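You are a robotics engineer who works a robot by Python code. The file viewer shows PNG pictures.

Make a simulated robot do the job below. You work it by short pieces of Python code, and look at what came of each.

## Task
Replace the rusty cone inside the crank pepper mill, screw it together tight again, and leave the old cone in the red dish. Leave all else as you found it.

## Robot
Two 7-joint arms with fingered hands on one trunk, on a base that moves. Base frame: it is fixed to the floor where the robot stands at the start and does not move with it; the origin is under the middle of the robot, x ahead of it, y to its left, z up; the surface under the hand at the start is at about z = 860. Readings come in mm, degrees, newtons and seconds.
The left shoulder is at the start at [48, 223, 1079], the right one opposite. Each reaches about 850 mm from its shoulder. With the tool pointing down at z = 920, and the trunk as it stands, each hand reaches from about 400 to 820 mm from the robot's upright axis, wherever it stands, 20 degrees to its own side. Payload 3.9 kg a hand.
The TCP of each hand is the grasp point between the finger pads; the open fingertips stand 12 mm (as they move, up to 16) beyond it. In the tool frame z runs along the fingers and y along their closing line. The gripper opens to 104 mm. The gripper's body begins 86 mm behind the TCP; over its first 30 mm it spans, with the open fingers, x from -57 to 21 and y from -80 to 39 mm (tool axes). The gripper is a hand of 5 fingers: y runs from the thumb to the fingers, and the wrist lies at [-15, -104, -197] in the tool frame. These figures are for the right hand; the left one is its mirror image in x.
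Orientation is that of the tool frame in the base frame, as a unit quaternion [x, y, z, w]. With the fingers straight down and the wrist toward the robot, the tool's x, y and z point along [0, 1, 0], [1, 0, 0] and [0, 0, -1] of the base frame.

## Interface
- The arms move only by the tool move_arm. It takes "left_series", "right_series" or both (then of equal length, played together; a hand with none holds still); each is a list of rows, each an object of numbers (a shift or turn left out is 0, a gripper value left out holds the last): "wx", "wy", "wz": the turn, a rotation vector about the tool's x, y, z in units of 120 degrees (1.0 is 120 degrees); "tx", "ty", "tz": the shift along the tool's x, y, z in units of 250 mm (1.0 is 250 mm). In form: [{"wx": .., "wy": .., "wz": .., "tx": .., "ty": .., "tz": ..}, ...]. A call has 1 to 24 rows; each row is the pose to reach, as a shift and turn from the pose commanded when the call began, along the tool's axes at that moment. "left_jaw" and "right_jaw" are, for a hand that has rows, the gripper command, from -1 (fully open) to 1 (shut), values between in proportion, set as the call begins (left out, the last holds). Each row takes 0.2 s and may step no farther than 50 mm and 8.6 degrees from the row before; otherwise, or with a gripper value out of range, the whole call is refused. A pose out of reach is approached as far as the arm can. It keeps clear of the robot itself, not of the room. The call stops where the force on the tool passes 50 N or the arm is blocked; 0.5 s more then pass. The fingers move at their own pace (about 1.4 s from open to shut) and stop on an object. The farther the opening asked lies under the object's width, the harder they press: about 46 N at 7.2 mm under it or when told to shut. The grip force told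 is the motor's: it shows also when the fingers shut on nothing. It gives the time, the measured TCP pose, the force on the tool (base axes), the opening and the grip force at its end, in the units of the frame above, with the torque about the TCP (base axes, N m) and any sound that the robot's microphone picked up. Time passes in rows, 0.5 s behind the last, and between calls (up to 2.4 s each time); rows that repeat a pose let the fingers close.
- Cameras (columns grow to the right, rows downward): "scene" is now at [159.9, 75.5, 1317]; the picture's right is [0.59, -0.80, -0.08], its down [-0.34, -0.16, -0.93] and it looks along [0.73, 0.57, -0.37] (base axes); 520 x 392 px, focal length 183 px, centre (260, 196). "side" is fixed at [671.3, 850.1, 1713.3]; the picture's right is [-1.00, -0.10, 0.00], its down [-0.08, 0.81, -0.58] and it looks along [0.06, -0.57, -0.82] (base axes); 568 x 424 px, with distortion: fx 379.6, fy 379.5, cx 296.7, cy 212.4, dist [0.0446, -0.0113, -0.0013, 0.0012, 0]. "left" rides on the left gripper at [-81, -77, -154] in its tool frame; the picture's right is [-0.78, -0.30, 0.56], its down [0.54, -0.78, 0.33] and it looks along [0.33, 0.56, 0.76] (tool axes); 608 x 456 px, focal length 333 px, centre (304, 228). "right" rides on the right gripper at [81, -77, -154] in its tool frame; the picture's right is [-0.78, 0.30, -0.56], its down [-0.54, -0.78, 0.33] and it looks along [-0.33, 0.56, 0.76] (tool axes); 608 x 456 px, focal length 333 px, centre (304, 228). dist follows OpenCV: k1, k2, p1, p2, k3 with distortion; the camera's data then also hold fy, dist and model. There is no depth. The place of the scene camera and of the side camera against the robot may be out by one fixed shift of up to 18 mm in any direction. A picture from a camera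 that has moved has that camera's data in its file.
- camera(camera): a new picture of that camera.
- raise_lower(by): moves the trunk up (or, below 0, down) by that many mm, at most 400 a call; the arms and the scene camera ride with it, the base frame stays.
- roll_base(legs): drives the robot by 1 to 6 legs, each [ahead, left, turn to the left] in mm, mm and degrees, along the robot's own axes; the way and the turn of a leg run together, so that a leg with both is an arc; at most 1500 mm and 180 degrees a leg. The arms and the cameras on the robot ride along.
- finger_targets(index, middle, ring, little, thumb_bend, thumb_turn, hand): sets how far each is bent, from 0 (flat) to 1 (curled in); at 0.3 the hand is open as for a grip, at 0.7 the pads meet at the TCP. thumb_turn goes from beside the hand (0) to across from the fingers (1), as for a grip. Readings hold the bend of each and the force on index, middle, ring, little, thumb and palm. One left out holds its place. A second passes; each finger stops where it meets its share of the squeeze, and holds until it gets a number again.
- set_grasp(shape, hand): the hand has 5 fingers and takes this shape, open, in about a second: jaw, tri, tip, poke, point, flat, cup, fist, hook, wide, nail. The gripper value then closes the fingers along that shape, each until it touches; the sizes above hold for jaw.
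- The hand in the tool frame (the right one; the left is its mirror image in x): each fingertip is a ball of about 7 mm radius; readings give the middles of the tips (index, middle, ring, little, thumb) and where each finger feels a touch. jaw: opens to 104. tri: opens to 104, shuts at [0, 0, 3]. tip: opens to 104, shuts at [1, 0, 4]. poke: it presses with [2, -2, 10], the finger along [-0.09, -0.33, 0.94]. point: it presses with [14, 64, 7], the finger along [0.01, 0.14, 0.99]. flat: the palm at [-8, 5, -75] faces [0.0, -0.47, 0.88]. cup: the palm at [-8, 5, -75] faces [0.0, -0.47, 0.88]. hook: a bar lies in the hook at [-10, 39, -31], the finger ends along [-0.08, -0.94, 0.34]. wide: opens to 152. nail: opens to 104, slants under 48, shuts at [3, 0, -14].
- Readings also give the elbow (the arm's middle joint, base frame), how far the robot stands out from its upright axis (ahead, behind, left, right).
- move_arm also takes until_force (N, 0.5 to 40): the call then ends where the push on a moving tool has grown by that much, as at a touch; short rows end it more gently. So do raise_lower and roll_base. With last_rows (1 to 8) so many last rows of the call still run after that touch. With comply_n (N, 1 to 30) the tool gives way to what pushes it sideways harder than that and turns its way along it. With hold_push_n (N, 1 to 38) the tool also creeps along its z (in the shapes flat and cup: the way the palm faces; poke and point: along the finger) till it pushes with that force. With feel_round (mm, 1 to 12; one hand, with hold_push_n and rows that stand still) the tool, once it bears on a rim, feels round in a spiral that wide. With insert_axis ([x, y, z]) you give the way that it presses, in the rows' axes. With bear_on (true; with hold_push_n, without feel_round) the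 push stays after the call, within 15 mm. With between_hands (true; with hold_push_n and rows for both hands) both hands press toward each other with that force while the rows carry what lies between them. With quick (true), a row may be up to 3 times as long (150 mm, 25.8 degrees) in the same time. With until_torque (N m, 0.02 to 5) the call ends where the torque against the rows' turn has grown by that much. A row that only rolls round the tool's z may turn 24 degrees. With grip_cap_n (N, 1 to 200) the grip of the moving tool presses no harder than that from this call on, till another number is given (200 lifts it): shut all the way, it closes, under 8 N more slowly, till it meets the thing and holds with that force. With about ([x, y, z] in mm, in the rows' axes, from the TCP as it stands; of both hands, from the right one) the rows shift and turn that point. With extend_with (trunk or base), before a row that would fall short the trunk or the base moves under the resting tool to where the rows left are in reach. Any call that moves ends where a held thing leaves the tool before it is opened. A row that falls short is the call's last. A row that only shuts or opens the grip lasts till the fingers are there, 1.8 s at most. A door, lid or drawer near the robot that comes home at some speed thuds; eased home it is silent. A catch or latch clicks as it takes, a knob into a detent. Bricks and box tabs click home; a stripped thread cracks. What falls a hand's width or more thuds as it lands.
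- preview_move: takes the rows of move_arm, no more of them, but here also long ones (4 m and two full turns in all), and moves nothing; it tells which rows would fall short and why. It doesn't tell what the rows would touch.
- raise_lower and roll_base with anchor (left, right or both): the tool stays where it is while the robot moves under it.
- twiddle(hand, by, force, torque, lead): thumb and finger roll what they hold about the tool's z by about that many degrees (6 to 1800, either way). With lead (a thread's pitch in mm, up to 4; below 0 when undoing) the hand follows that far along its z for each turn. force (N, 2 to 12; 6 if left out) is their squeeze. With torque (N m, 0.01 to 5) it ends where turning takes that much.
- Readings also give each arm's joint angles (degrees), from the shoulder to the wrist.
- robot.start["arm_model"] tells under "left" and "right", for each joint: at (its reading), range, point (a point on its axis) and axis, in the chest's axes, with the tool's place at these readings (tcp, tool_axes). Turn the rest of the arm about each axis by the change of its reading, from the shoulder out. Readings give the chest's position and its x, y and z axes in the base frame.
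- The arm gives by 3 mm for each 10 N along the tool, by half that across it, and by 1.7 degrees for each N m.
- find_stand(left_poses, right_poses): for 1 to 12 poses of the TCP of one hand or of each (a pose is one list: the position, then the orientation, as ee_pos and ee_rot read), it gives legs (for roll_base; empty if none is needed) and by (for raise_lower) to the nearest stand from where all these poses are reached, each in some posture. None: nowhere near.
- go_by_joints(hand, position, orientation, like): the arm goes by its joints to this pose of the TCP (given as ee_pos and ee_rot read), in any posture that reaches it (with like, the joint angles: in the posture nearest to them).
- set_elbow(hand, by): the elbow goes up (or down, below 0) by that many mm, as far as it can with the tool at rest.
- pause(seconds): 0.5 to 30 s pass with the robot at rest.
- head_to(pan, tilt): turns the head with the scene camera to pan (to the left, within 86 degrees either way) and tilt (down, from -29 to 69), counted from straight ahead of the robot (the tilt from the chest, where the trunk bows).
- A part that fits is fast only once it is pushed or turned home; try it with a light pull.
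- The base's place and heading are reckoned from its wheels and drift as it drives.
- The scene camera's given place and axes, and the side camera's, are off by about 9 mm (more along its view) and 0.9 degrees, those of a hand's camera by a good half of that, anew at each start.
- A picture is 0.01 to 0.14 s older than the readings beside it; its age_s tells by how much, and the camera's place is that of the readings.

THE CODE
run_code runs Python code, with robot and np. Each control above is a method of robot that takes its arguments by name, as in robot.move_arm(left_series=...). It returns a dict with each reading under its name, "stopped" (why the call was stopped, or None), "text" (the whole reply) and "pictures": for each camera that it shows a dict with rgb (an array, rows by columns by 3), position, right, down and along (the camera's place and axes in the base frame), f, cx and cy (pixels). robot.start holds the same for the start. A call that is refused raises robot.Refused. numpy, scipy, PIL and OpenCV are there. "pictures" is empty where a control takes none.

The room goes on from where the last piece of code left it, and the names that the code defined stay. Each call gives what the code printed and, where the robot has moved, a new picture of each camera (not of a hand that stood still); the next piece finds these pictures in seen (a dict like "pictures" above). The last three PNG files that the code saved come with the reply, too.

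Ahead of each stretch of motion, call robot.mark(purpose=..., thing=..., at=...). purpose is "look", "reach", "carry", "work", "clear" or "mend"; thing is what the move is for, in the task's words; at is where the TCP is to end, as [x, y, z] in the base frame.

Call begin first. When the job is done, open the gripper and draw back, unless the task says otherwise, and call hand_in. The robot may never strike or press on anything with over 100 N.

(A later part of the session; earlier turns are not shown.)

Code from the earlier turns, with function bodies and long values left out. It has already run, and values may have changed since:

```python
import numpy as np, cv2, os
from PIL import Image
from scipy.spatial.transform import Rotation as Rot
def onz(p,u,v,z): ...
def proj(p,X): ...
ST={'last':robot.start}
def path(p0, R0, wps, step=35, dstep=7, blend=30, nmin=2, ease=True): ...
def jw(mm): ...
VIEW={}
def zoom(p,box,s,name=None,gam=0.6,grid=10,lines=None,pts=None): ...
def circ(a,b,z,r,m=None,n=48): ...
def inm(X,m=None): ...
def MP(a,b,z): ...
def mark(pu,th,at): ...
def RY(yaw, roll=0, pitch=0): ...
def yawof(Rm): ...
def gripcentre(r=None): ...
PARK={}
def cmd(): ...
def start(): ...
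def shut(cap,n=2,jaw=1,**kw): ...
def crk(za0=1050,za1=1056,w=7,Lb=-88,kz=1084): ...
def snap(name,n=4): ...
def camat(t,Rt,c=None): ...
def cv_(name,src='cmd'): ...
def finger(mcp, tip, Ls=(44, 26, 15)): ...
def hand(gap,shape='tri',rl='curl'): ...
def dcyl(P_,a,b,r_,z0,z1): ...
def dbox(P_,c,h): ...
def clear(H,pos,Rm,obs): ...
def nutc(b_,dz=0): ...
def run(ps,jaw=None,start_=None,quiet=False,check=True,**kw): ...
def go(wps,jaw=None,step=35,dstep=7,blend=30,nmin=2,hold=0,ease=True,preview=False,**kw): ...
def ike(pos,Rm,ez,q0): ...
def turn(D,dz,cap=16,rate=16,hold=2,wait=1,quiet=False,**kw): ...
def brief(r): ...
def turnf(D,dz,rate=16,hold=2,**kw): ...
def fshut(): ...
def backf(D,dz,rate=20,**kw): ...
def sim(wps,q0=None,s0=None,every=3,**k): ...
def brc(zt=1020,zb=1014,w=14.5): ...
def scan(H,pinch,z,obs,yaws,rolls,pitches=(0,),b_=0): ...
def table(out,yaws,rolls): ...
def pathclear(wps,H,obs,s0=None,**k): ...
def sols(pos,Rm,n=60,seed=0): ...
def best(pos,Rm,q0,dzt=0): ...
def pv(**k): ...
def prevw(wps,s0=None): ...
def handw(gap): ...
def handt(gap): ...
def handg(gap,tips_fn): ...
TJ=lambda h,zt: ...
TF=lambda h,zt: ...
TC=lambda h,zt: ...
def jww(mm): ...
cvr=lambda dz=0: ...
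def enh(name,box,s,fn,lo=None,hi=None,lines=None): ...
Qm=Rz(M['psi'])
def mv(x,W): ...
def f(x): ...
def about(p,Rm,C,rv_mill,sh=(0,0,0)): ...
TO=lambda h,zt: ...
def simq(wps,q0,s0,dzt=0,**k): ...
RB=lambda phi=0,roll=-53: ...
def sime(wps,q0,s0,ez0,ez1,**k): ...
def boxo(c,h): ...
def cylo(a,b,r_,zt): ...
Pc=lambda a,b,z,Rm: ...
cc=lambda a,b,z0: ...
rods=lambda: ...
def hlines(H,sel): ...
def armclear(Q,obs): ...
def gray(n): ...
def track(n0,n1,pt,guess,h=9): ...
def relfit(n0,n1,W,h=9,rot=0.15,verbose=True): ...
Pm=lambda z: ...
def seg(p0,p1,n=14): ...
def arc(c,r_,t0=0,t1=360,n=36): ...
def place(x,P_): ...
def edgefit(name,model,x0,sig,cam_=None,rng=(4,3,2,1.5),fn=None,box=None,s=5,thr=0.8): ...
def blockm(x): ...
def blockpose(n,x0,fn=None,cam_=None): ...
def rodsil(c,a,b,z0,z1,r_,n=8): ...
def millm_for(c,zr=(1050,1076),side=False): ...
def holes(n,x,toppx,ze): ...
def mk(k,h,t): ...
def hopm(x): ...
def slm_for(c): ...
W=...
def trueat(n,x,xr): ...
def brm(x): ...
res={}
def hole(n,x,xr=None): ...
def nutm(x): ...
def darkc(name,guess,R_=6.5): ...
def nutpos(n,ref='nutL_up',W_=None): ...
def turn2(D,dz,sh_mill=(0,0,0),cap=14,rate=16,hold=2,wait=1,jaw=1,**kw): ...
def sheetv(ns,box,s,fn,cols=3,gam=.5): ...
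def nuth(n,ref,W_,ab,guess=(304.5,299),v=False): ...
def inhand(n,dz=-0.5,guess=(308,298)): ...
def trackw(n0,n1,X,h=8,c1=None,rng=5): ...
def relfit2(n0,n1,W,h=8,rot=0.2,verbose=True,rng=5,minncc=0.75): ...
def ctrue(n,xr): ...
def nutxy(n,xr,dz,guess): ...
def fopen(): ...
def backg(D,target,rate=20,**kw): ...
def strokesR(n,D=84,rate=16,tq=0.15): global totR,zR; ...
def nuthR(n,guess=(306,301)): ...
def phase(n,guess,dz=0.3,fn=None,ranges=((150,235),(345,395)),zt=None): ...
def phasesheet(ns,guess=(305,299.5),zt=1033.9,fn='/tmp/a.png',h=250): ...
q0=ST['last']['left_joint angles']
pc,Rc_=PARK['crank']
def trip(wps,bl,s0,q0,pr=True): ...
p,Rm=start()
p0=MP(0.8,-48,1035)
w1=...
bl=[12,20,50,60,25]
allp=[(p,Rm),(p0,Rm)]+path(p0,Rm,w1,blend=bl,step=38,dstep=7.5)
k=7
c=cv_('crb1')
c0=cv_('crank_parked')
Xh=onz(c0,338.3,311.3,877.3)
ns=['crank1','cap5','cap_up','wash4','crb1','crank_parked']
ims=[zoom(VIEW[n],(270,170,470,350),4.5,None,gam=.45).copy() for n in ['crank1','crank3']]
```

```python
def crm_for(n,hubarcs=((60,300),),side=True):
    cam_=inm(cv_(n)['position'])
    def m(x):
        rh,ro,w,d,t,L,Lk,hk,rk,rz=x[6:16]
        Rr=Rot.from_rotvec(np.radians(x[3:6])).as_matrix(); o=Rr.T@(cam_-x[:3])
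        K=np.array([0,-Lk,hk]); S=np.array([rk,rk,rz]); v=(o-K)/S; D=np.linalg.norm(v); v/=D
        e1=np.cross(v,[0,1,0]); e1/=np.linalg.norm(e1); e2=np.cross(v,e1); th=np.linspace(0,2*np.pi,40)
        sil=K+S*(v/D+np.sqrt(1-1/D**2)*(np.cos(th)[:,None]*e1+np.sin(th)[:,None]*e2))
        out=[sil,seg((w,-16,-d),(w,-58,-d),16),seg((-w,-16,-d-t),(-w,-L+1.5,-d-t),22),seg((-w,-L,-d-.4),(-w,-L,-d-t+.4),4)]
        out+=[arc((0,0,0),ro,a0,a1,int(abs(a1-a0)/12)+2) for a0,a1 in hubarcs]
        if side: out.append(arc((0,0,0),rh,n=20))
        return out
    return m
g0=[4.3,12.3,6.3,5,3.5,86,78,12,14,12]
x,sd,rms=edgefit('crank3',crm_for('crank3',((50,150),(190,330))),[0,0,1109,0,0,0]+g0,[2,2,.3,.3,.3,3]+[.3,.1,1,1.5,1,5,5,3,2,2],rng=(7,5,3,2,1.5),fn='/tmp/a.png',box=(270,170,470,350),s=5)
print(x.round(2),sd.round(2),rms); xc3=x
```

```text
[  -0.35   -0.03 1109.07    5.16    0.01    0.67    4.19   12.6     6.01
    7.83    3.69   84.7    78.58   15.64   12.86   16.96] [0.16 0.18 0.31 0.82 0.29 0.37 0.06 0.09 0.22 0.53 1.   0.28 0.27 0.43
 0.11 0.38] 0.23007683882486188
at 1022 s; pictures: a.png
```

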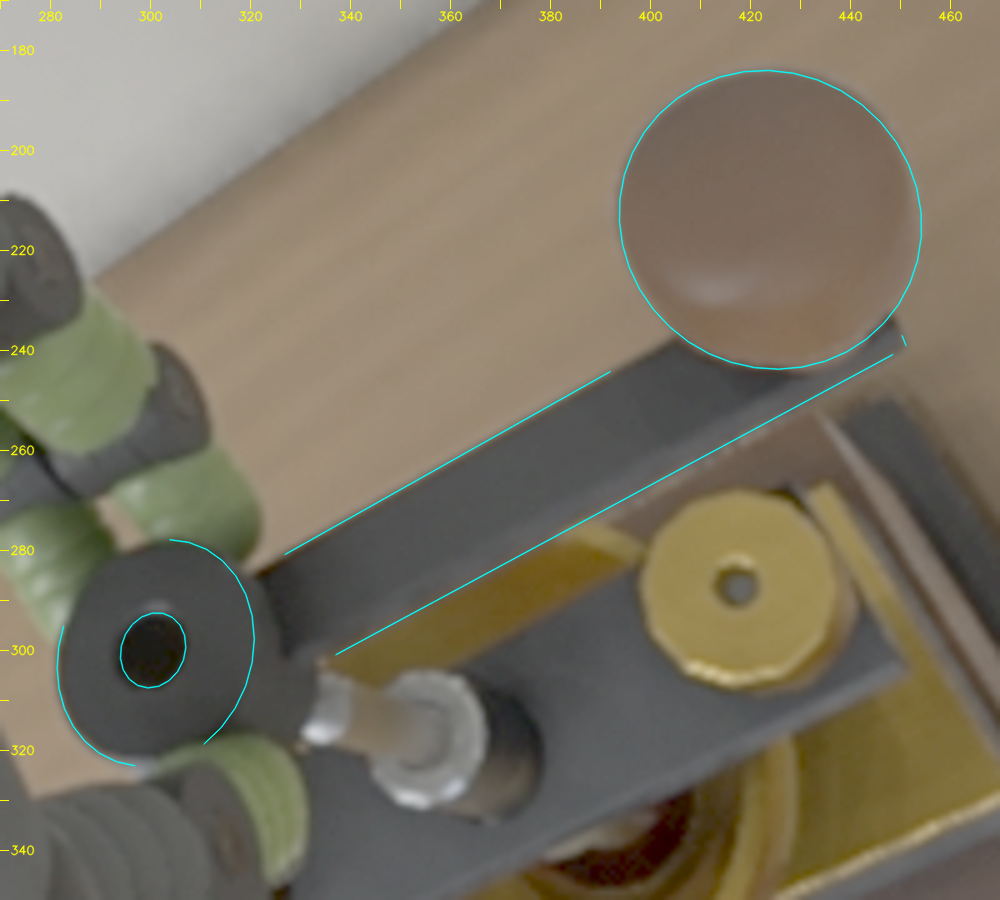

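```python
g0=[4.2,12.5,6.0,7,3.7,84,78,10,13,15]
x,sd,rms=edgefit('crank1',crm_for('crank1',((0,75),(200,330)),side=False),[0,0,1059,0,0,0]+g0,[.5,.5,.01,.01,.01,3]+[.01,.05,.3,1.5,.5,5,5,3,1,2],rng=(7,5,3,2,1.5),fn='/tmp/a.png',box=(270,170,470,350),s=4)
print(x.round(2),sd.round(2),rms); gC=list(x[6:]); xc1=x
for n,x0,arcs in [('crank2',[0,0,1059,0,0,0],((0,75),(200,330))),('crank3',[0,0,1109,0,0,0],((50,150),(190,330))),('crank_down',[-196,368,877.3,3,1.5,25],((50,150),(190,330))),('crank_parked',[-196,368,877.3,4,2,25],((0,360),)),('crb1',[-195,365,877.3,4,2,25],((0,360),))]:
    x,sd,rms=edgefit(n,crm_for(n,arcs,side=n!='crank2'),x0+gC,[3,3,.7,4,3,4]+[.01]*10,rng=(7,5,3,2,1.5),fn='/tmp/b.png',box=(270,170,480,350),s=4)
    Rr=Qm@Rot.from_rotvec(np.radians(x[3:6])).as_matrix(); t,Rt=VIEW[n]['cmd']
    Rrel=Rt.T@Rr@(RY(0).T@Qm).T
    print(n,x[:6].round(2),sd[:6].round(2),round(rms,2),'in-hand pos',(Rt.T@(place(x,np.zeros((1,3)))[0]-t)).round(2),'rot',Rot.from_matrix(Rrel).as_rotvec(degrees=True).round(2)); res[n]=x
```

```text
[  -1.08   -0.29 1059.      0.      0.     -0.91    4.2    12.51    6.08
    7.66    3.78   84.21   78.74   14.61   12.93   15.38] [0.11 0.11 0.01 0.01 0.01 0.1  0.01 0.05 0.11 0.36 0.48 0.13 0.12 0.35
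 0.07 0.3 ] 0.15941067201569936
crank2 [  -0.95   -0.3  1059.79   -0.      0.34   -0.54] [0.17 0.05 0.3  0.17 0.2  0.12] 0.21 in-hand pos [-0.08 -1.18 -4.29] rot [ 0.38 -0.04  0.54]
crank3 [  -0.63   -0.24 1109.71    4.06    1.19    0.38] [0.08 0.04 0.12 0.16 0.17 0.09] 0.24 in-hand pos [-0.03 -0.87 -4.21] rot [ 1.23  4.02 -0.38]
crank_down [-195.99  364.91  879.22    1.83    0.85   24.8 ] [0.05 0.1  0.13 0.12 0.17 0.08] 0.2 in-hand pos [ 0.63 -1.09 -5.79] rot [ 0.39 -1.74  0.2 ]
crank_parked [-196.43  366.5   879.      1.41   -0.6    23.51] [0.06 0.11 0.2  0.15 0.18 0.08] 0.16 in-hand pos [-0.68 -0.68 39.39] rot [-0.96 -2.46  1.46]
crb1 [-195.8   363.54  878.15    1.66   -0.38   23.7 ] [0.05 0.08 0.14 0.13 0.15 0.07] 0.14 in-hand pos [-2.52 -1.61 22.73] rot [-0.75 -2.17  1.26]
at 1022 s; pictures: a.png, b.png
```

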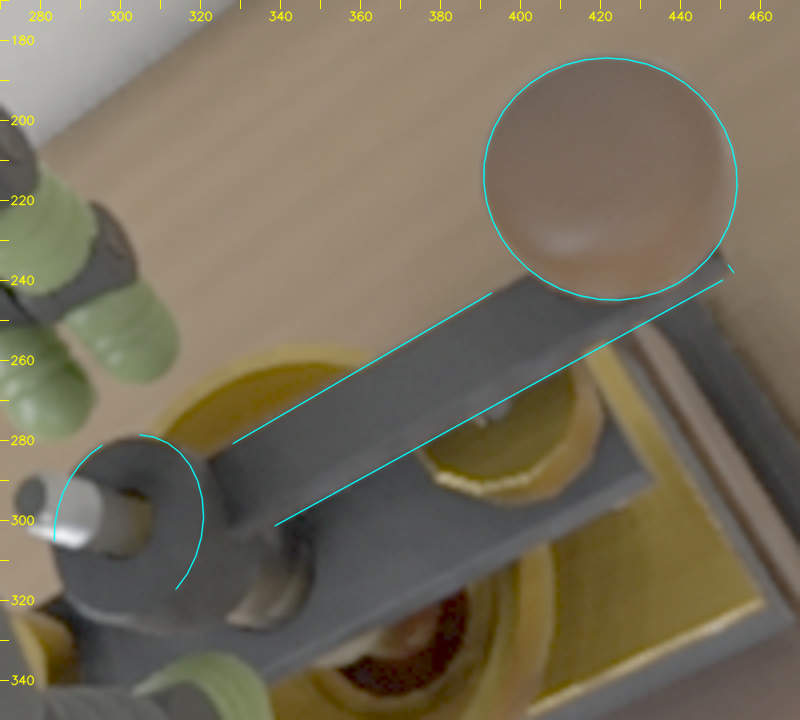

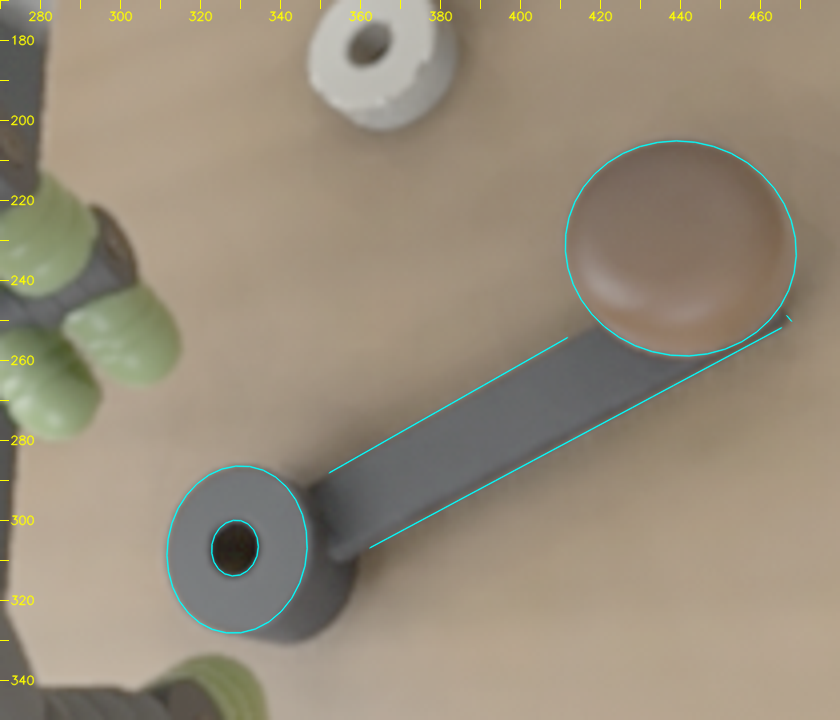

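```python
pg=MP(-195.0,364.3,874.0)
r=go([(pg,Rc_)],step=9,hold=1,until_force=4)
r=shut(22,n=3); snap('crb2'); print(gripcentre())
def crfit(n,x0=None,arcs=((50,150),(190,330)),fn='/tmp/a.png',side=True):
    t,Rt=VIEW[n]['cmd']
    if x0 is None:
        Rr=Qm.T@Rt@(RY(0).T@Qm); x0=list(inm(t+Rt@[0,-1,-4.5]))+list(Rot.from_matrix(Rr).as_rotvec(degrees=True))
    x,sd,rms=edgefit(n,crm_for(n,arcs,side=side),list(x0)+gC,[3,3,1.2,4,3,4]+[.01]*10,rng=(8,6,4,3,2,1.5),fn=fn,box=(270,170,480,350),s=4.5)
    Rr=Qm@Rot.from_rotvec(np.radians(x[3:6])).as_matrix(); Rrel=Rt.T@Rr@(RY(0).T@Qm).T
    print(n,x[:6].round(2),sd[:6].round(2),round(rms,2),'in-hand pos',(Rt.T@(place(x,np.zeros((1,3)))[0]-t)).round(2),'rot',Rot.from_matrix(Rrel).as_rotvec(degrees=True).round(2)); res[n]=x; return x
x=crfit('crb2')
```

```text
t 1024.2 stop None | mill [-195.44  364.29  873.29] yaw 24.9 err [-0.44 -0.01 -0.71] rot [-0.   -0.02 -0.14] F [-0.08  1.04  0.4 ]  Tq [ 0.01 -0.    0.02] gap 38.4 gf 0.1 ff [0.1, 0.0, 0.0, 0.1, 0.0, 0.0] tips [[-7.7, 27.2, 3.3], [8.1, 26.6, 4.1], [-0.1, -27.5, 3.5]] 
   joints [70.2, 135.0, -126.9, 117.7, 16.5, -39.7, 109.9] elbow [ 329.  549. 1313.]
t 1025.9 stop None | mill [-195.49  364.2   873.4 ] yaw 24.9 F [-0.53 -1.01  0.7 ] Fm [-0.08  0.03  0.2 ] Tq [ 0.03 -0.03  0.  ] gap 16.3 gf 15.6 ff [7.0, 10.1, 0.1, 0.0, 14.8, 0.1] tips [[-8.0, 14.8, 4.4], [8.5, 15.5, 4.3], [0.5, -16.7, 2.9]] [[-5.8, 11.3, 4.6], [6.2, 12.5, 4.5], None, None, [0.0, -12.2, 3.6]]
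(array([0.88, 0.3 ]), np.float64(17.003619545942673))
crb2 [-194.35  365.27  879.53    1.81    1.12   24.21] [0.06 0.1  0.13 0.13 0.17 0.08] 0.2 in-hand pos [ 0.87  0.96 -5.48] rot [ 0.64 -1.71  0.81]
at 1026 s; pictures: scene, left, side, a.png
```

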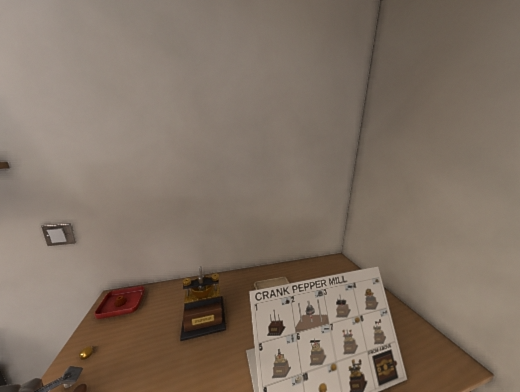

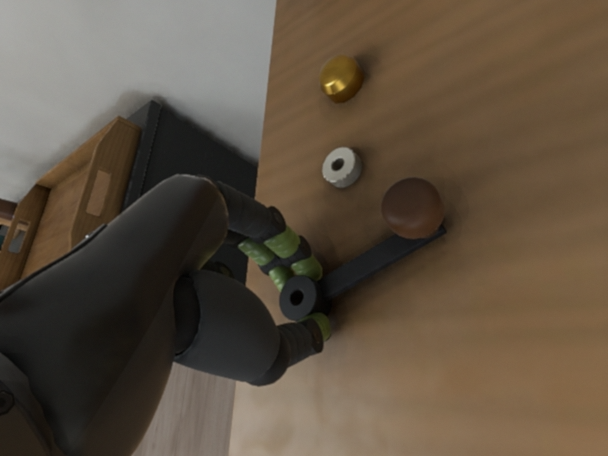

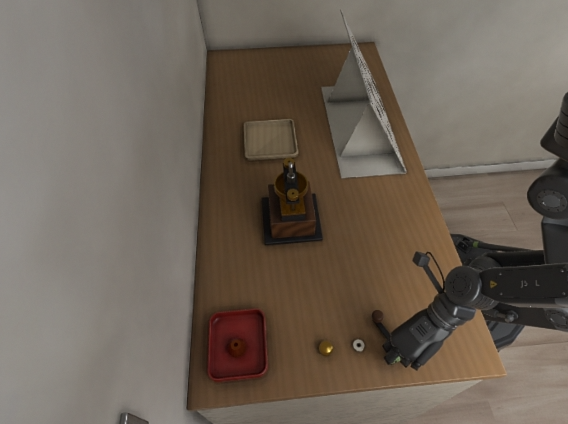

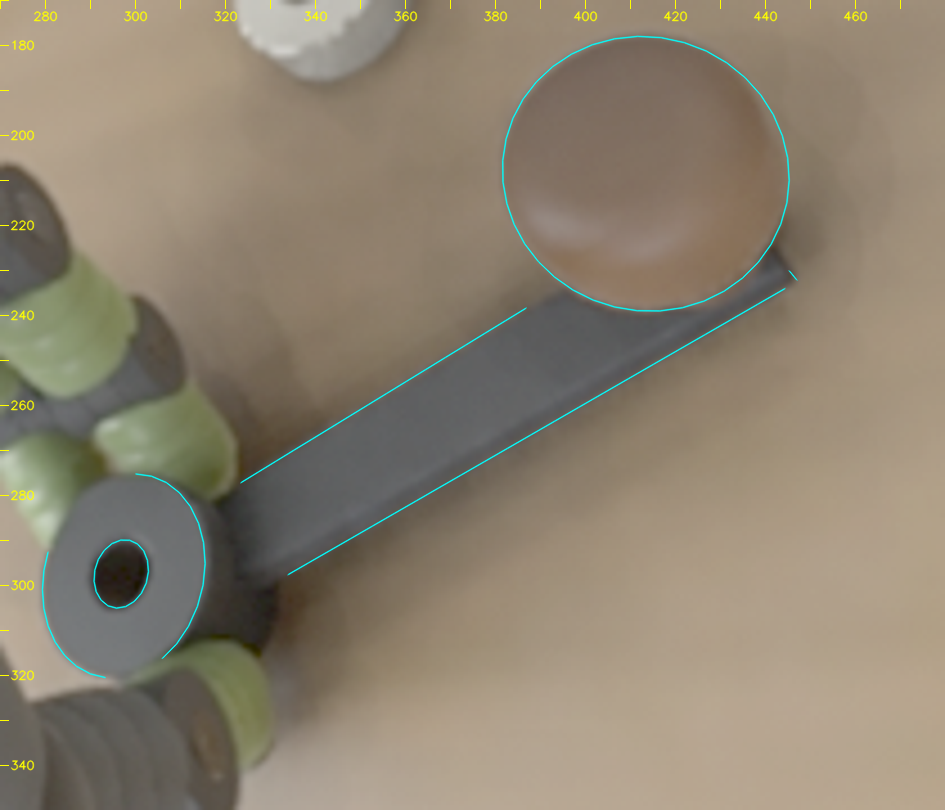

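```python
p,Rm=start()
Hc=np.vstack([hand(16),[[-s_,0,6+s_*.08,8,4] for s_ in range(10,90,6)],[[0,0,4,14,4]],[[-79,0,-18,16,4]]])
wb=[(p+[0,0,50],Rm),(MP(-110,275,1015),RY(25)),(MP(-25,115,1124),RY(10)),(MP(-0.8,-0.8,1124),RY(0)),(MP(-0.8,-0.8,1101),RY(0))]
bl=[25,60,35,14]
_=pathclear(wb,Hc,['rod','rodL','sleeve','bowl','box','bridge','capP','sheet','dish'],blend=bl)
Q3=trip(wb,bl,start(),ST['last']['left_joint angles'],pr=False)
mark('carry','crank',MP(-0.8,-0.8,1054))
r=go(wb,blend=bl,step=32,hold=2); snap('crb3',n=8)
x=crfit('crb3'); xr=relfit2('crank3','crb3',W[2:9]); print(trueat('crb3',x,xr))
```

```text
min clear ((3.5, 'rod', 'thumb'), array([  -1.,   -1., 1101.]))
j2 max 138.0 j6 range -87.0 -38.0 err 0.0 18
t 1031.3 stop None | mill [  -1.48   -0.36 1101.18] yaw -0.1 err [-0.68  0.44  0.18] rot [ 0.01 -0.18 -0.14] F [ 0.41  0.01 -0.2 ] Fm [-0.13  0.01 -0.93] Tq [ 0.02  0.05 -0.02] gap 15.5 gf 22.1 ff [10.7, 14.1, 0.1, 0.0, 21.7, 0.0] tips [[-9.7, 14.3, 3.4], [8.5, 15.5, 4.3], [0.3, -16.8, 3.1]] [[-7.0, 10.7, 2.8], [6.5, 12.4, 4.5], None, None, [-1.0, -11.1, 3.3]]
   joints [4.5, 99.9, -3.4, 103.2, 64.9, -74.5, 71.0] elbow [ 532.  421. 1299.]
crb3 [   0.61   -0.94 1105.83    4.26    1.63   -2.18] [0.09 0.05 0.12 0.17 0.19 0.1 ] 0.25 in-hand pos [-0.21  1.5  -5.13] rot [1.63 4.26 2.18]
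ncc [1.0, 1.0, 0.94, 0.96, 0.96, 0.97, 0.99]
res [ 0.1 -0.   0.   0.1 -1.6 -1.9  0.   0.2  0.2  0.1 -0.2 -0.5  0.1  0.1]
crb3 true vs cmd (rel crank3 ) [-1.68  1.17  0.75  0.06 -0.27 -0.07] sd [0.41 0.3  0.46 0.08 0.11 0.05]
[  -1.1     0.22 1106.58]
at 1031 s; pictures: scene, left, side, a.png
```

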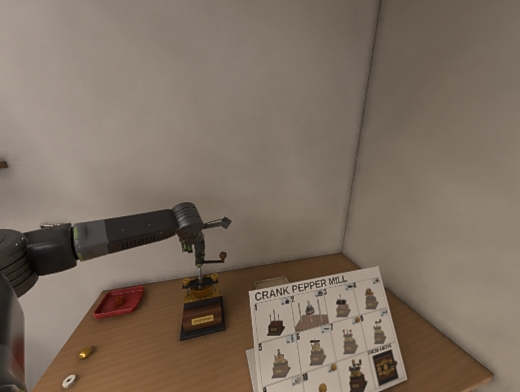

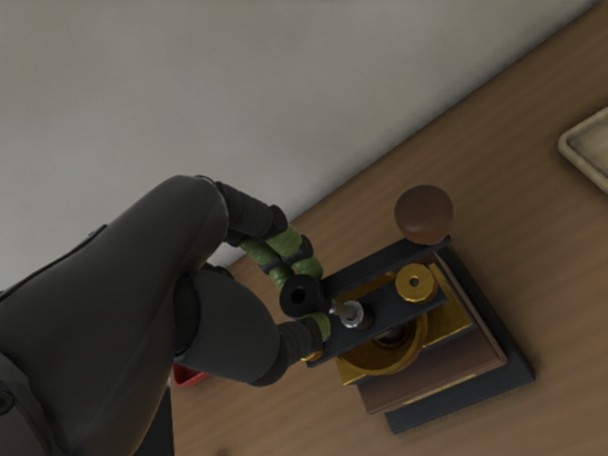

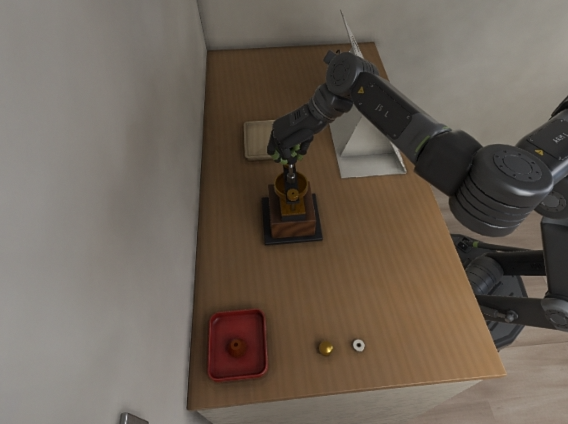

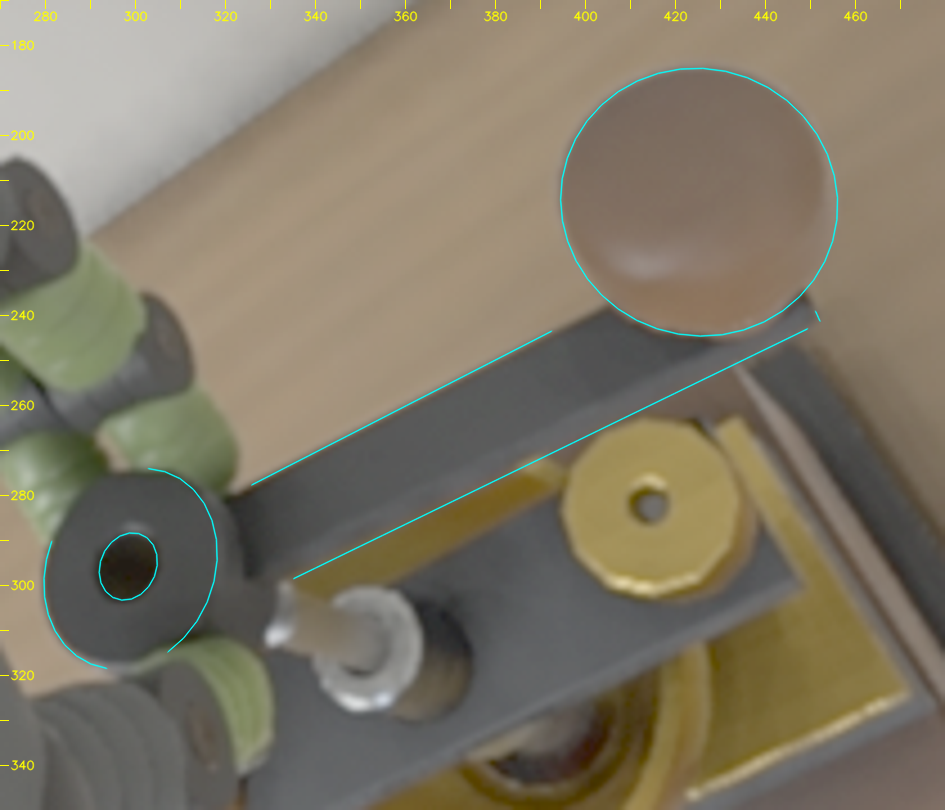

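```python
WC=list(W[2:9])
for n in ['crank1','crank2']:
    x_=relfit2('crank3',n,WC,verbose=False); print(n,trueat(n,res[n] if n in res else xc1,x_).round(2))
p,Rm=start(); x=res['crb3']; C=place(x,np.array([[0,0,-8.]]))[0]; print('hub mid cmd',inm(C).round(2),'true',trueat('crb3',inm(C),xr).round(2))
for n,x_ in [('crank3',np.zeros(6)),('crb3',xr)]:
    ct=ctrue(n,x_); zoom(VIEW[n],(310,280,390,345),10,f'/tmp/{n}.png',gam=.5,lines=[proj(ct,circ(0,0,z,r_)) for z,r_ in ((1069.5,3.9),(1041.5,8.8))])
```

```text
crank1 true vs cmd (rel crank3 ) [ 0.95  0.63 -0.46 -0.33  0.06 -0.03] sd [0.29 0.32 0.54 0.11 0.1  0.05]
crank1 [  -0.13    0.36 1058.55]
crank2 true vs cmd (rel crank3 ) [ 0.8   0.51 -0.05 -0.25  0.01 -0.04] sd [0.39 0.43 1.26 0.15 0.13 0.06]
crank2 [  -0.15    0.24 1059.74]
hub mid cmd [   0.39   -0.34 1097.86] true [  -1.28    0.82 1098.61]
at 1031 s; pictures: scene, side, crank3.png, crb3.png
```

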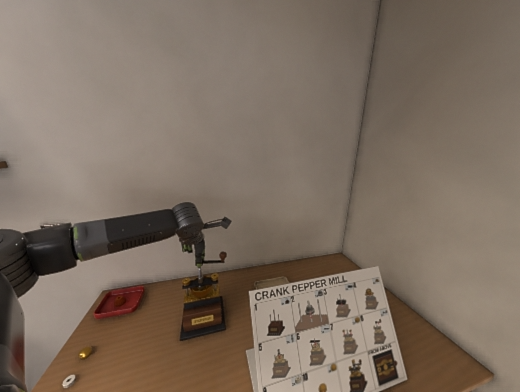

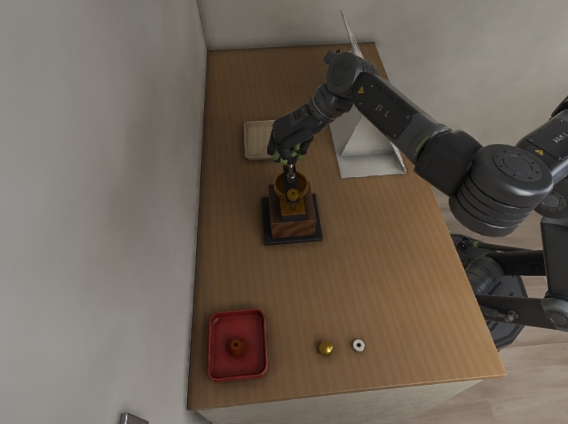

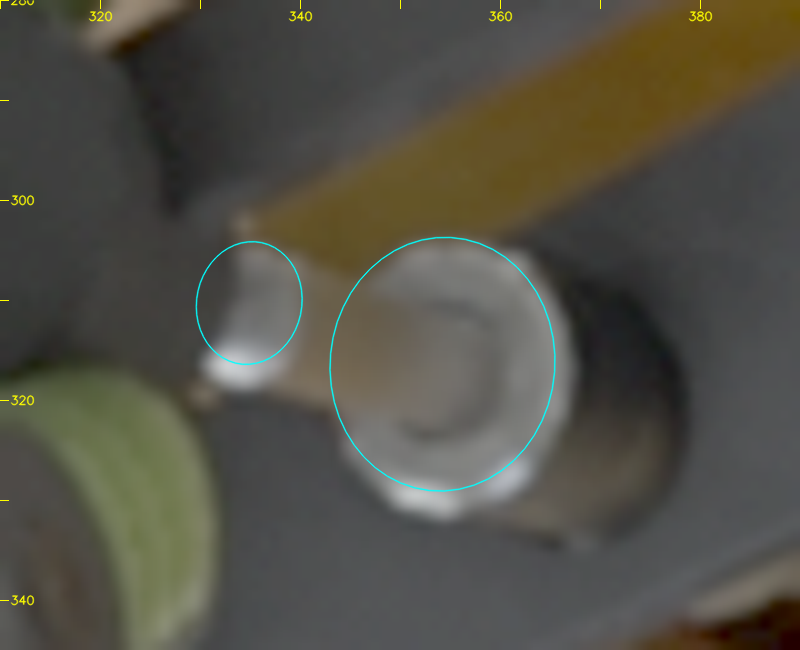

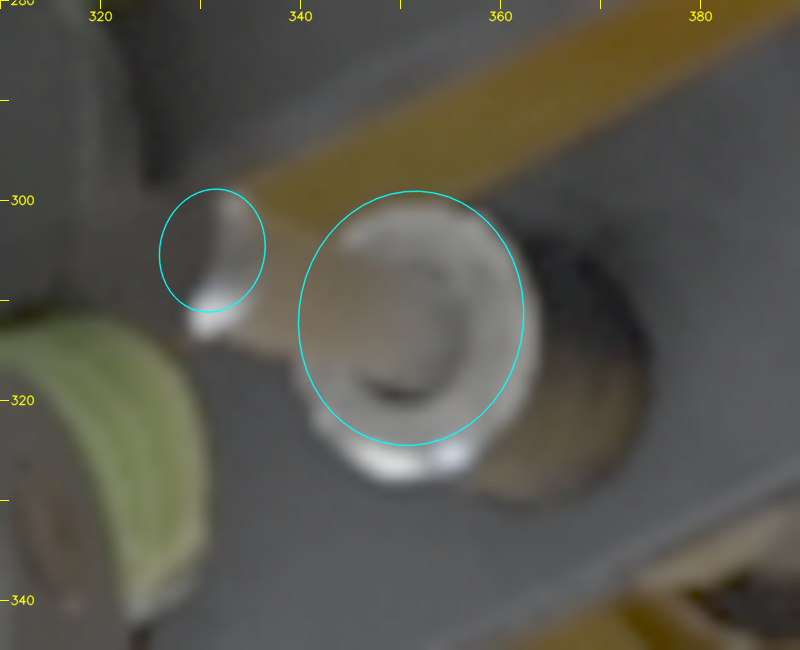

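```python
ps=[about(p,Rm,C,np.array([-4.3,-1.3,1.3])*f_,np.array([0.8,-0.6,0])*f_+[0,0,-h]) for f_,h in ((.35,1.5),(.75,3.5),(1,5.5),(1,7),(1,7))]
r=run(ps,until_force=3); snap('crb4',n=8)
t,Rt=VIEW['crb4']['cmd']; x0=list(inm(t+Rt@[-.2,1.5,-5.1]))+[0,0.3,-.9]
x=crfit('crb4',x0); xr=relfit2('crank3','crb4',WC); print(trueat('crb4',x,xr).round(2),'bottom',trueat('crb4',inm(place(x,np.array([[0,0,-17.]]))[0]),xr).round(2))
```

```text
t 1032.6 stop None | mill [  -0.43   -0.75 1093.09] yaw 1.3 err [-0.27  0.4  -0.6 ] rot [-0.16  0.11 -0.07] F [ 0.31  0.03 -0.4 ]  Tq [ 0.03 -0.04 -0.02] gap 15.4 gf 22.5 ff [12.4, 14.7, 0.1, 0.0, 21.2, 0.0] tips [[-7.9, 15.4, 2.5], [9.6, 14.8, 4.3], [-1.9, -16.0, 3.2]] [[-6.4, 11.1, 2.9], [5.6, 11.6, 3.6], None, None, [-0.5, -12.1, 2.3]]
   joints [15.1, 100.9, -16.5, 104.6, 64.6, -68.8, 75.5] elbow [ 523.  426. 1305.]
crb4 [   0.82   -0.57 1098.45    0.5     0.09    3.22] [0.08 0.04 0.11 0.16 0.18 0.1 ] 0.24 in-hand pos [ 0.22  1.26 -4.65] rot [ 1.24  4.83 -1.92]
ncc [1.0, 1.0, 0.96, 0.81, 0.69, 0.95, 0.99]
res [-0.7  0.4  0.1 -0.1 -0.4  0.9  0.1  0.   0.3 -0.5  0.1 -0.2]
crb4 true vs cmd (rel crank3 ) [-0.76 -0.9   1.25  0.31 -0.08  0.03] sd [0.36 0.36 0.54 0.1  0.11 0.05]
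[   0.06   -1.49 1099.71] bottom [   0.05   -1.25 1082.71]
at 1033 s; pictures: scene, left, side, a.png
```

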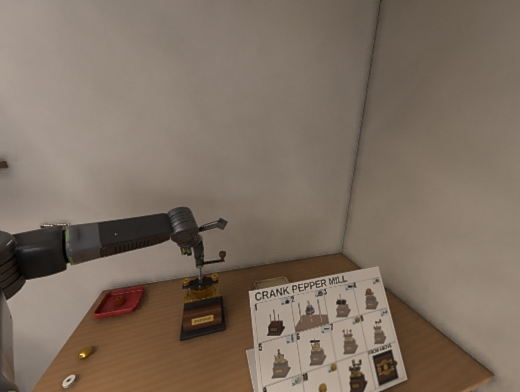

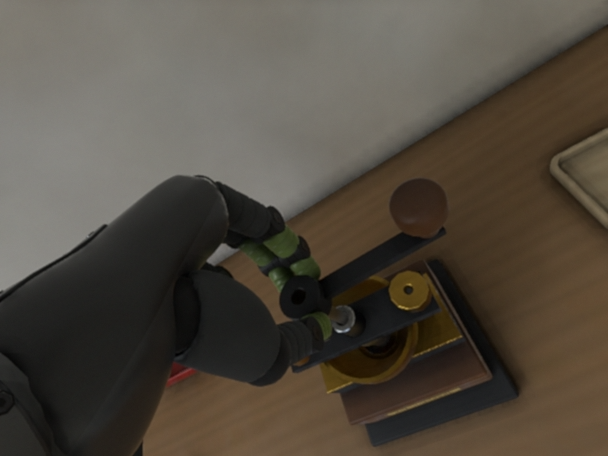

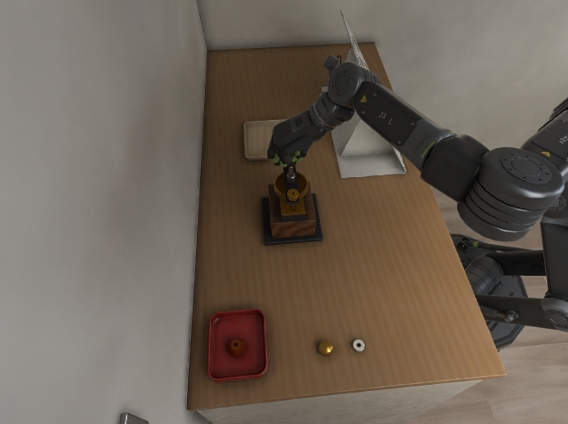

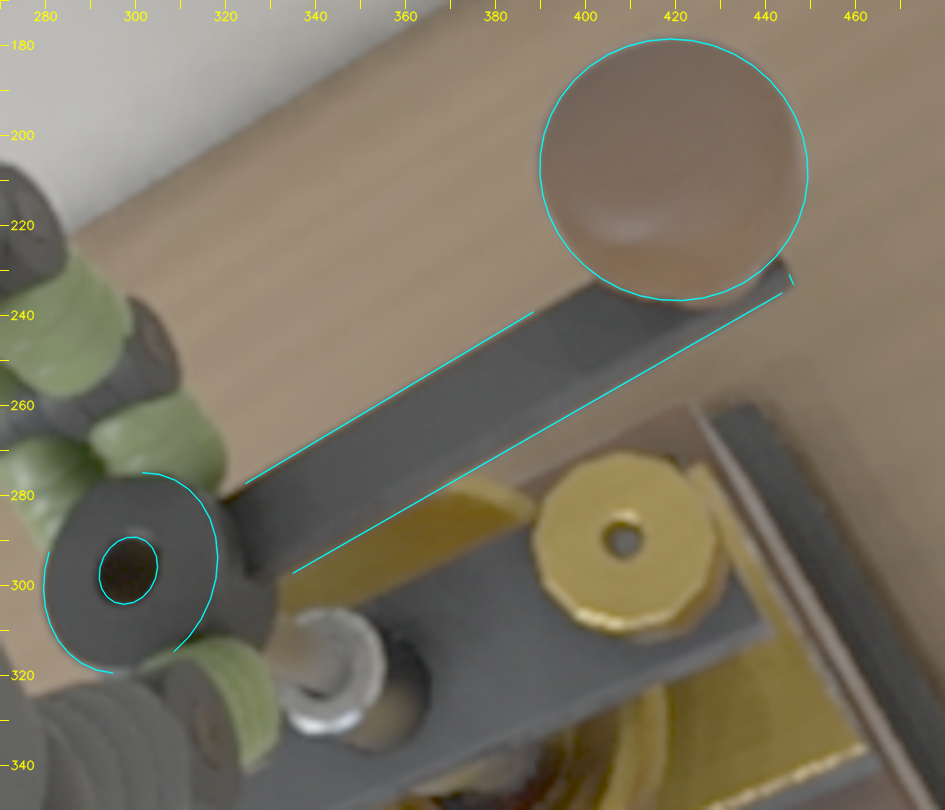

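```python
p,Rm=start(); print(inm(p)); sh=np.array([-0.4,1.1,0])
ps=[(p+Qm@(sh*.8+[0,0,-0.7]),Rm)]+[(p+Qm@(sh+[0,0,-h]),Rm) for h in (2,3.5,5,6.5,8,10,12.5,15.5,19,23,27,31,34.5,37,39,40.5,42)]
r=run(ps,until_force=3.5); snap('crb5',n=8); print(inm(start()[0]))
t,Rt=VIEW['crb5']['cmd']; x0=list(inm(t+Rt@[.2,1.3,-4.7]))+[0,0.,2.5]
x=crfit('crb5',x0); xr=relfit2('crank3' if inm(t)[2]>1075 else 'crank2','crb5',WC); print(trueat('crb5',x,xr).round(2),'bottom',trueat('crb5',inm(place(x,np.array([[0,0,-17.]]))[0]),xr).round(2))
```

```text
[  -0.32   -1.17 1093.8 ]
t 1034.2 stop stopped in row 5 (left hand): the force on the tool changed by as much as was asked; the commanded pose now lies on the row's line, as far along as the tool got | mill [  -0.32    1.07 1092.58] yaw 1.3 err [ 0.4   1.13 40.78] rot [-0.21  0.05 -0.05] F [ 0.73 -0.87  1.  ]  Tq [ 0.03  0.01 -0.01] gap 15.6 gf 22.3 ff [11.9, 15.7, 0.1, 0.0, 21.3, 0.0] tips [[-7.8, 14.1, 3.1], [8.2, 15.6, 2.8], [-0.2, -15.4, 2.9]] [[-4.8, 11.4, 2.2], [7.1, 12.1, 5.3], None, None, [0.2, -10.8, 3.5]]
   > stopped in row 5 (left hand): the force on the tool changed by as much as was asked; the commanded pose now lies on the row's line, as far along as the tool got
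   joints [15.6, 101.3, -17.6, 104.8, 64.6, -68.1, 75.8] elbow [ 523.  428. 1310.]
[  -0.61   -0.13 1091.4 ]
crb5 [   0.58    1.19 1096.56   -1.52    0.12    0.04] [0.08 0.04 0.12 0.14 0.17 0.09] 0.29 in-hand pos [ 0.9   1.33 -5.21] rot [1.45 2.79 1.24]
ncc [1.0, 1.0, 0.96, 0.66, 0.66, 0.94, 1.0]
res [-0.5  0.2  0.1 -0.  -0.3  0.8  0.4 -0.3  0.1 -0.1]
crb5 true vs cmd (rel crank3 ) [-0.54 -1.    2.3   0.33  0.01  0.05] sd [0.6  0.8  0.57 0.18 0.15 0.06]
[   0.03    0.15 1098.86] bottom [  -0.     -0.2  1081.87]
at 1034 s; pictures: scene, side, a.png
```

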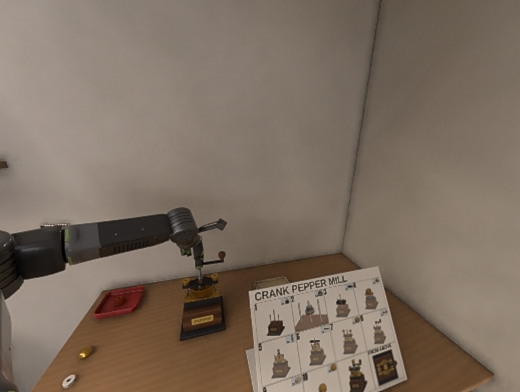

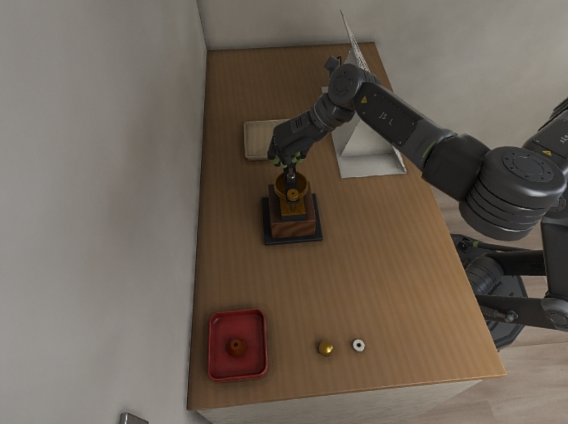

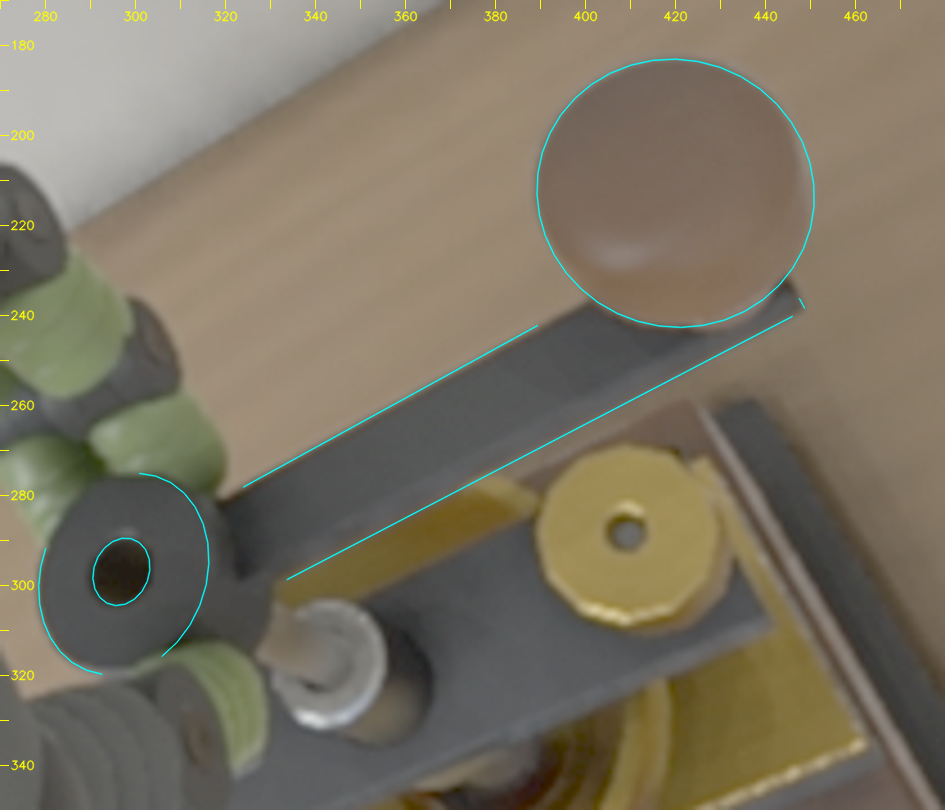

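```python
p,Rm=start(); sh=np.array([0.45,-1.0,0])
ps=[(p+Qm@(sh*.8+[0,0,0]),Rm),(p+Qm@(sh+[0,0,-0.5]),Rm)]+[(p+Qm@(sh+[0,0,-h]),Rm) for h in (1.5,3,4.5,6.5,9,12,15.5,19.5,24,28,31.5,34,36,37.5,39,40)]
r=run(ps,until_force=4); snap('crb6',n=8); print(inm(start()[0]))
t,Rt=VIEW['crb6']['cmd']; x0=list(inm(t+Rt@[.6,1.3,-5]))+[-1,0.,1]
x=crfit('crb6',x0,side=inm(t)[2]>1075); xr=relfit2('crank3' if inm(t)[2]>1075 else 'crank2','crb6',WC); print(trueat('crb6',x,xr).round(2),'bottom',trueat('crb6',inm(place(x,np.array([[0,0,-17.]]))[0]),xr).round(2))
```

```text
t 1036.6 stop stopped in row 10 (left hand): the force on the tool changed by as much as was asked; the commanded pose now lies on the row's line, as far along as the tool got | mill [  -1.41   -0.83 1082.28] yaw 1.2 err [-1.25  0.31 30.88] rot [-0.15  0.13 -0.14] F [-0.65 -1.6  -0.1 ]  Tq [ 0.    0.   -0.03] gap 15.6 gf 22.2 ff [12.3, 14.4, 0.1, 0.1, 21.6, 0.1] tips [[-7.8, 14.1, 3.1], [9.2, 15.4, 4.4], [1.5, -15.8, 3.3]] [[-4.8, 11.0, 3.3], [5.9, 12.5, 5.2], None, None, [0.1, -12.4, 2.9]]
   > stopped in row 10 (left hand): the force on the tool changed by as much as was asked; the commanded pose now lies on the row's line, as far along as the tool got
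   joints [15.1, 100.5, -18.2, 105.0, 63.3, -67.6, 76.7] elbow [ 527.  428. 1304.]
[  -0.24   -0.78 1082.  ]
crb6 [   0.78    0.65 1087.26   -1.95    0.27   -0.81] [0.08 0.04 0.12 0.14 0.18 0.09] 0.3 in-hand pos [ 1.    1.16 -5.33] rot [1.6  2.35 2.08]
ncc [1.0, 1.0, 0.99, 0.8, 0.71, 0.96, 0.99]
res [-0.9  0.4  0.2  0.  -0.7 -0.1  0.1  0.1  0.  -0.9  0.1 -0. ]
crb6 true vs cmd (rel crank3 ) [-1.8  -1.28  1.72  0.15 -0.18 -0.  ] sd [0.37 0.35 0.53 0.11 0.11 0.06]
[  -1.04   -0.65 1088.99] bottom [  -1.07   -1.18 1072.  ]
at 1037 s; pictures: scene, left, side, a.png
```

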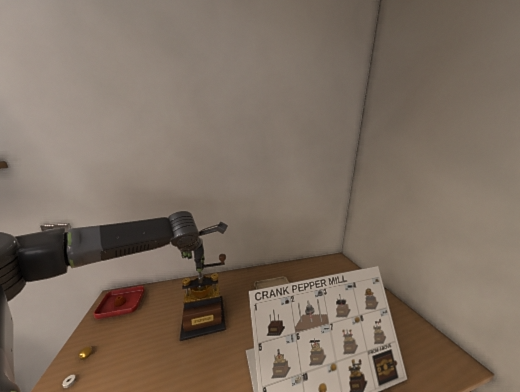

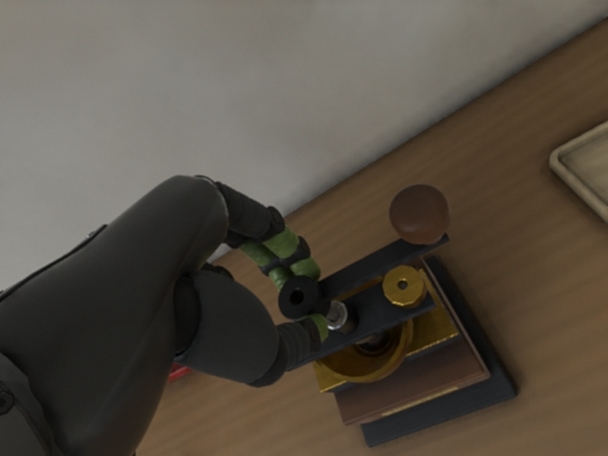

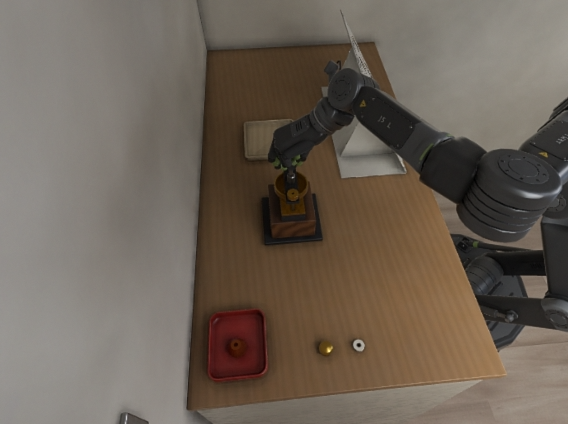

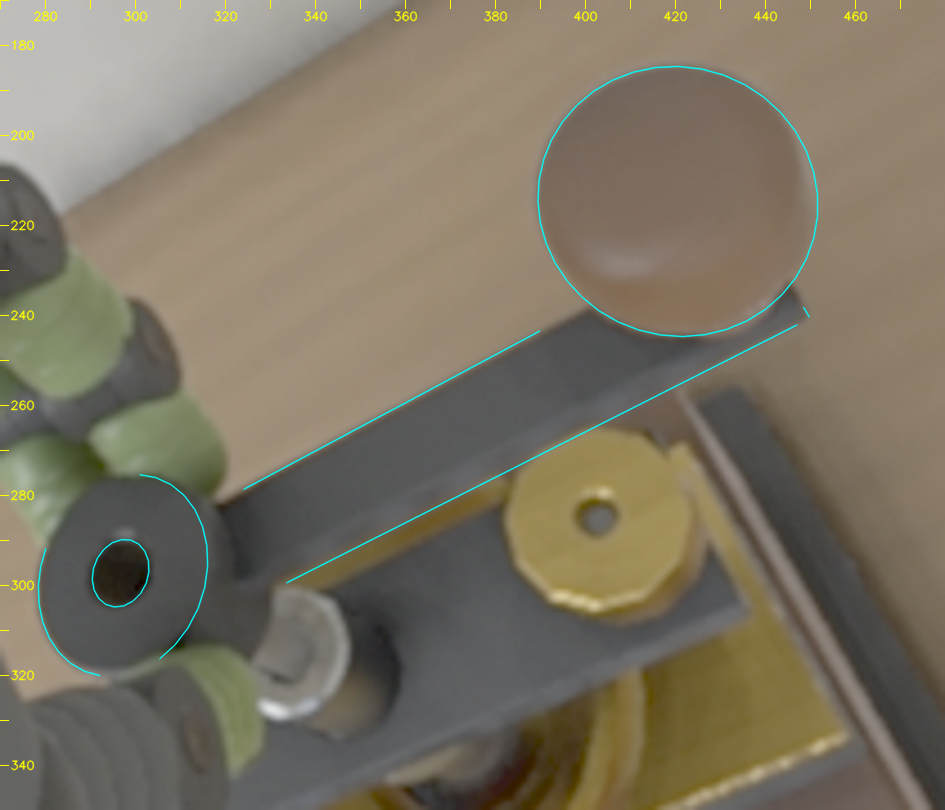

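```python
p,Rm=start(); C=place(res['crb6'],np.array([[0,0,-10.]]))[0]; sh=np.array([-0.4,-0.6,0])
ps=[about(p,Rm,C,np.array([1.0,0,0])*f_,sh*f_+[0,0,-h]) for f_,h in ((.7,.3),(1,1.2),(1,2.8),(1,5),(1,8),(1,12),(1,16),(1,20),(1,23),(1,25.5),(1,27.5),(1,29),(1,30.5),(1,31.5))]
r=run(ps,until_force=5); snap('crb7',n=8); print(inm(start()[0]))
t,Rt=VIEW['crb7']['cmd']; x0=list(inm(t+Rt@[.8,1.2,-5.3]))+[-.5,0.,0]
x=crfit('crb7',x0,side=inm(t)[2]>1075,arcs=((0,75),(200,330))); xr=relfit2('crank3' if inm(t)[2]>1075 else 'crank2','crb7',WC); print(trueat('crb7',x,xr).round(2),res['crank2'][:6].round(2))
```

```text
t 1038.2 stop stopped in row 5 (left hand): the force on the tool changed by as much as was asked; the commanded pose now lies on the row's line, as far along as the tool got | mill [  -1.16   -2.62 1081.24] yaw 1.3 err [-0.53 -1.16 30.76] rot [-0.14 -0.14 -0.08] F [ 0.49 -1.54  0.9 ]  Tq [-0.02 -0.05 -0.02] gap 15.9 gf 21.6 ff [11.9, 14.0, 0.0, 0.1, 21.5, 0.1] tips [[-7.8, 14.1, 3.1], [9.7, 16.8, 4.3], [1.5, -15.8, 3.3]] [[-4.3, 11.1, 3.0], [7.4, 11.7, 5.4], None, None, [1.6, -11.4, 3.0]]
   > stopped in row 5 (left hand): the force on the tool changed by as much as was asked; the commanded pose now lies on the row's line, as far along as the tool got
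   joints [13.9, 99.2, -15.9, 105.0, 62.0, -69.8, 76.2] elbow [ 529.  424. 1296.]
[  -0.52   -1.59 1080.65]
crb7 [   0.19    0.07 1086.48    0.12   -0.57   -0.07] [0.09 0.04 0.13 0.14 0.17 0.09] 0.28 in-hand pos [ 1.3   0.87 -5.89] rot [0.72 3.42 1.37]
ncc [1.0, 1.0, 1.0, 0.87, 0.82, 0.97, 0.99]
res [-0.3 -0.1  0.   0.2 -0.2  0.2  0.1  0.1  0.1  0.1 -0.  -1.   0.2 -0.2]
crb7 true vs cmd (rel crank3 ) [-1.61 -0.31  2.19  0.03 -0.33  0.03] sd [0.34 0.25 0.45 0.08 0.1  0.06]
[  -1.45   -0.25 1088.67] [  -0.95   -0.3  1059.79   -0.      0.34   -0.54]
at 1038 s; pictures: scene, side, a.png
```

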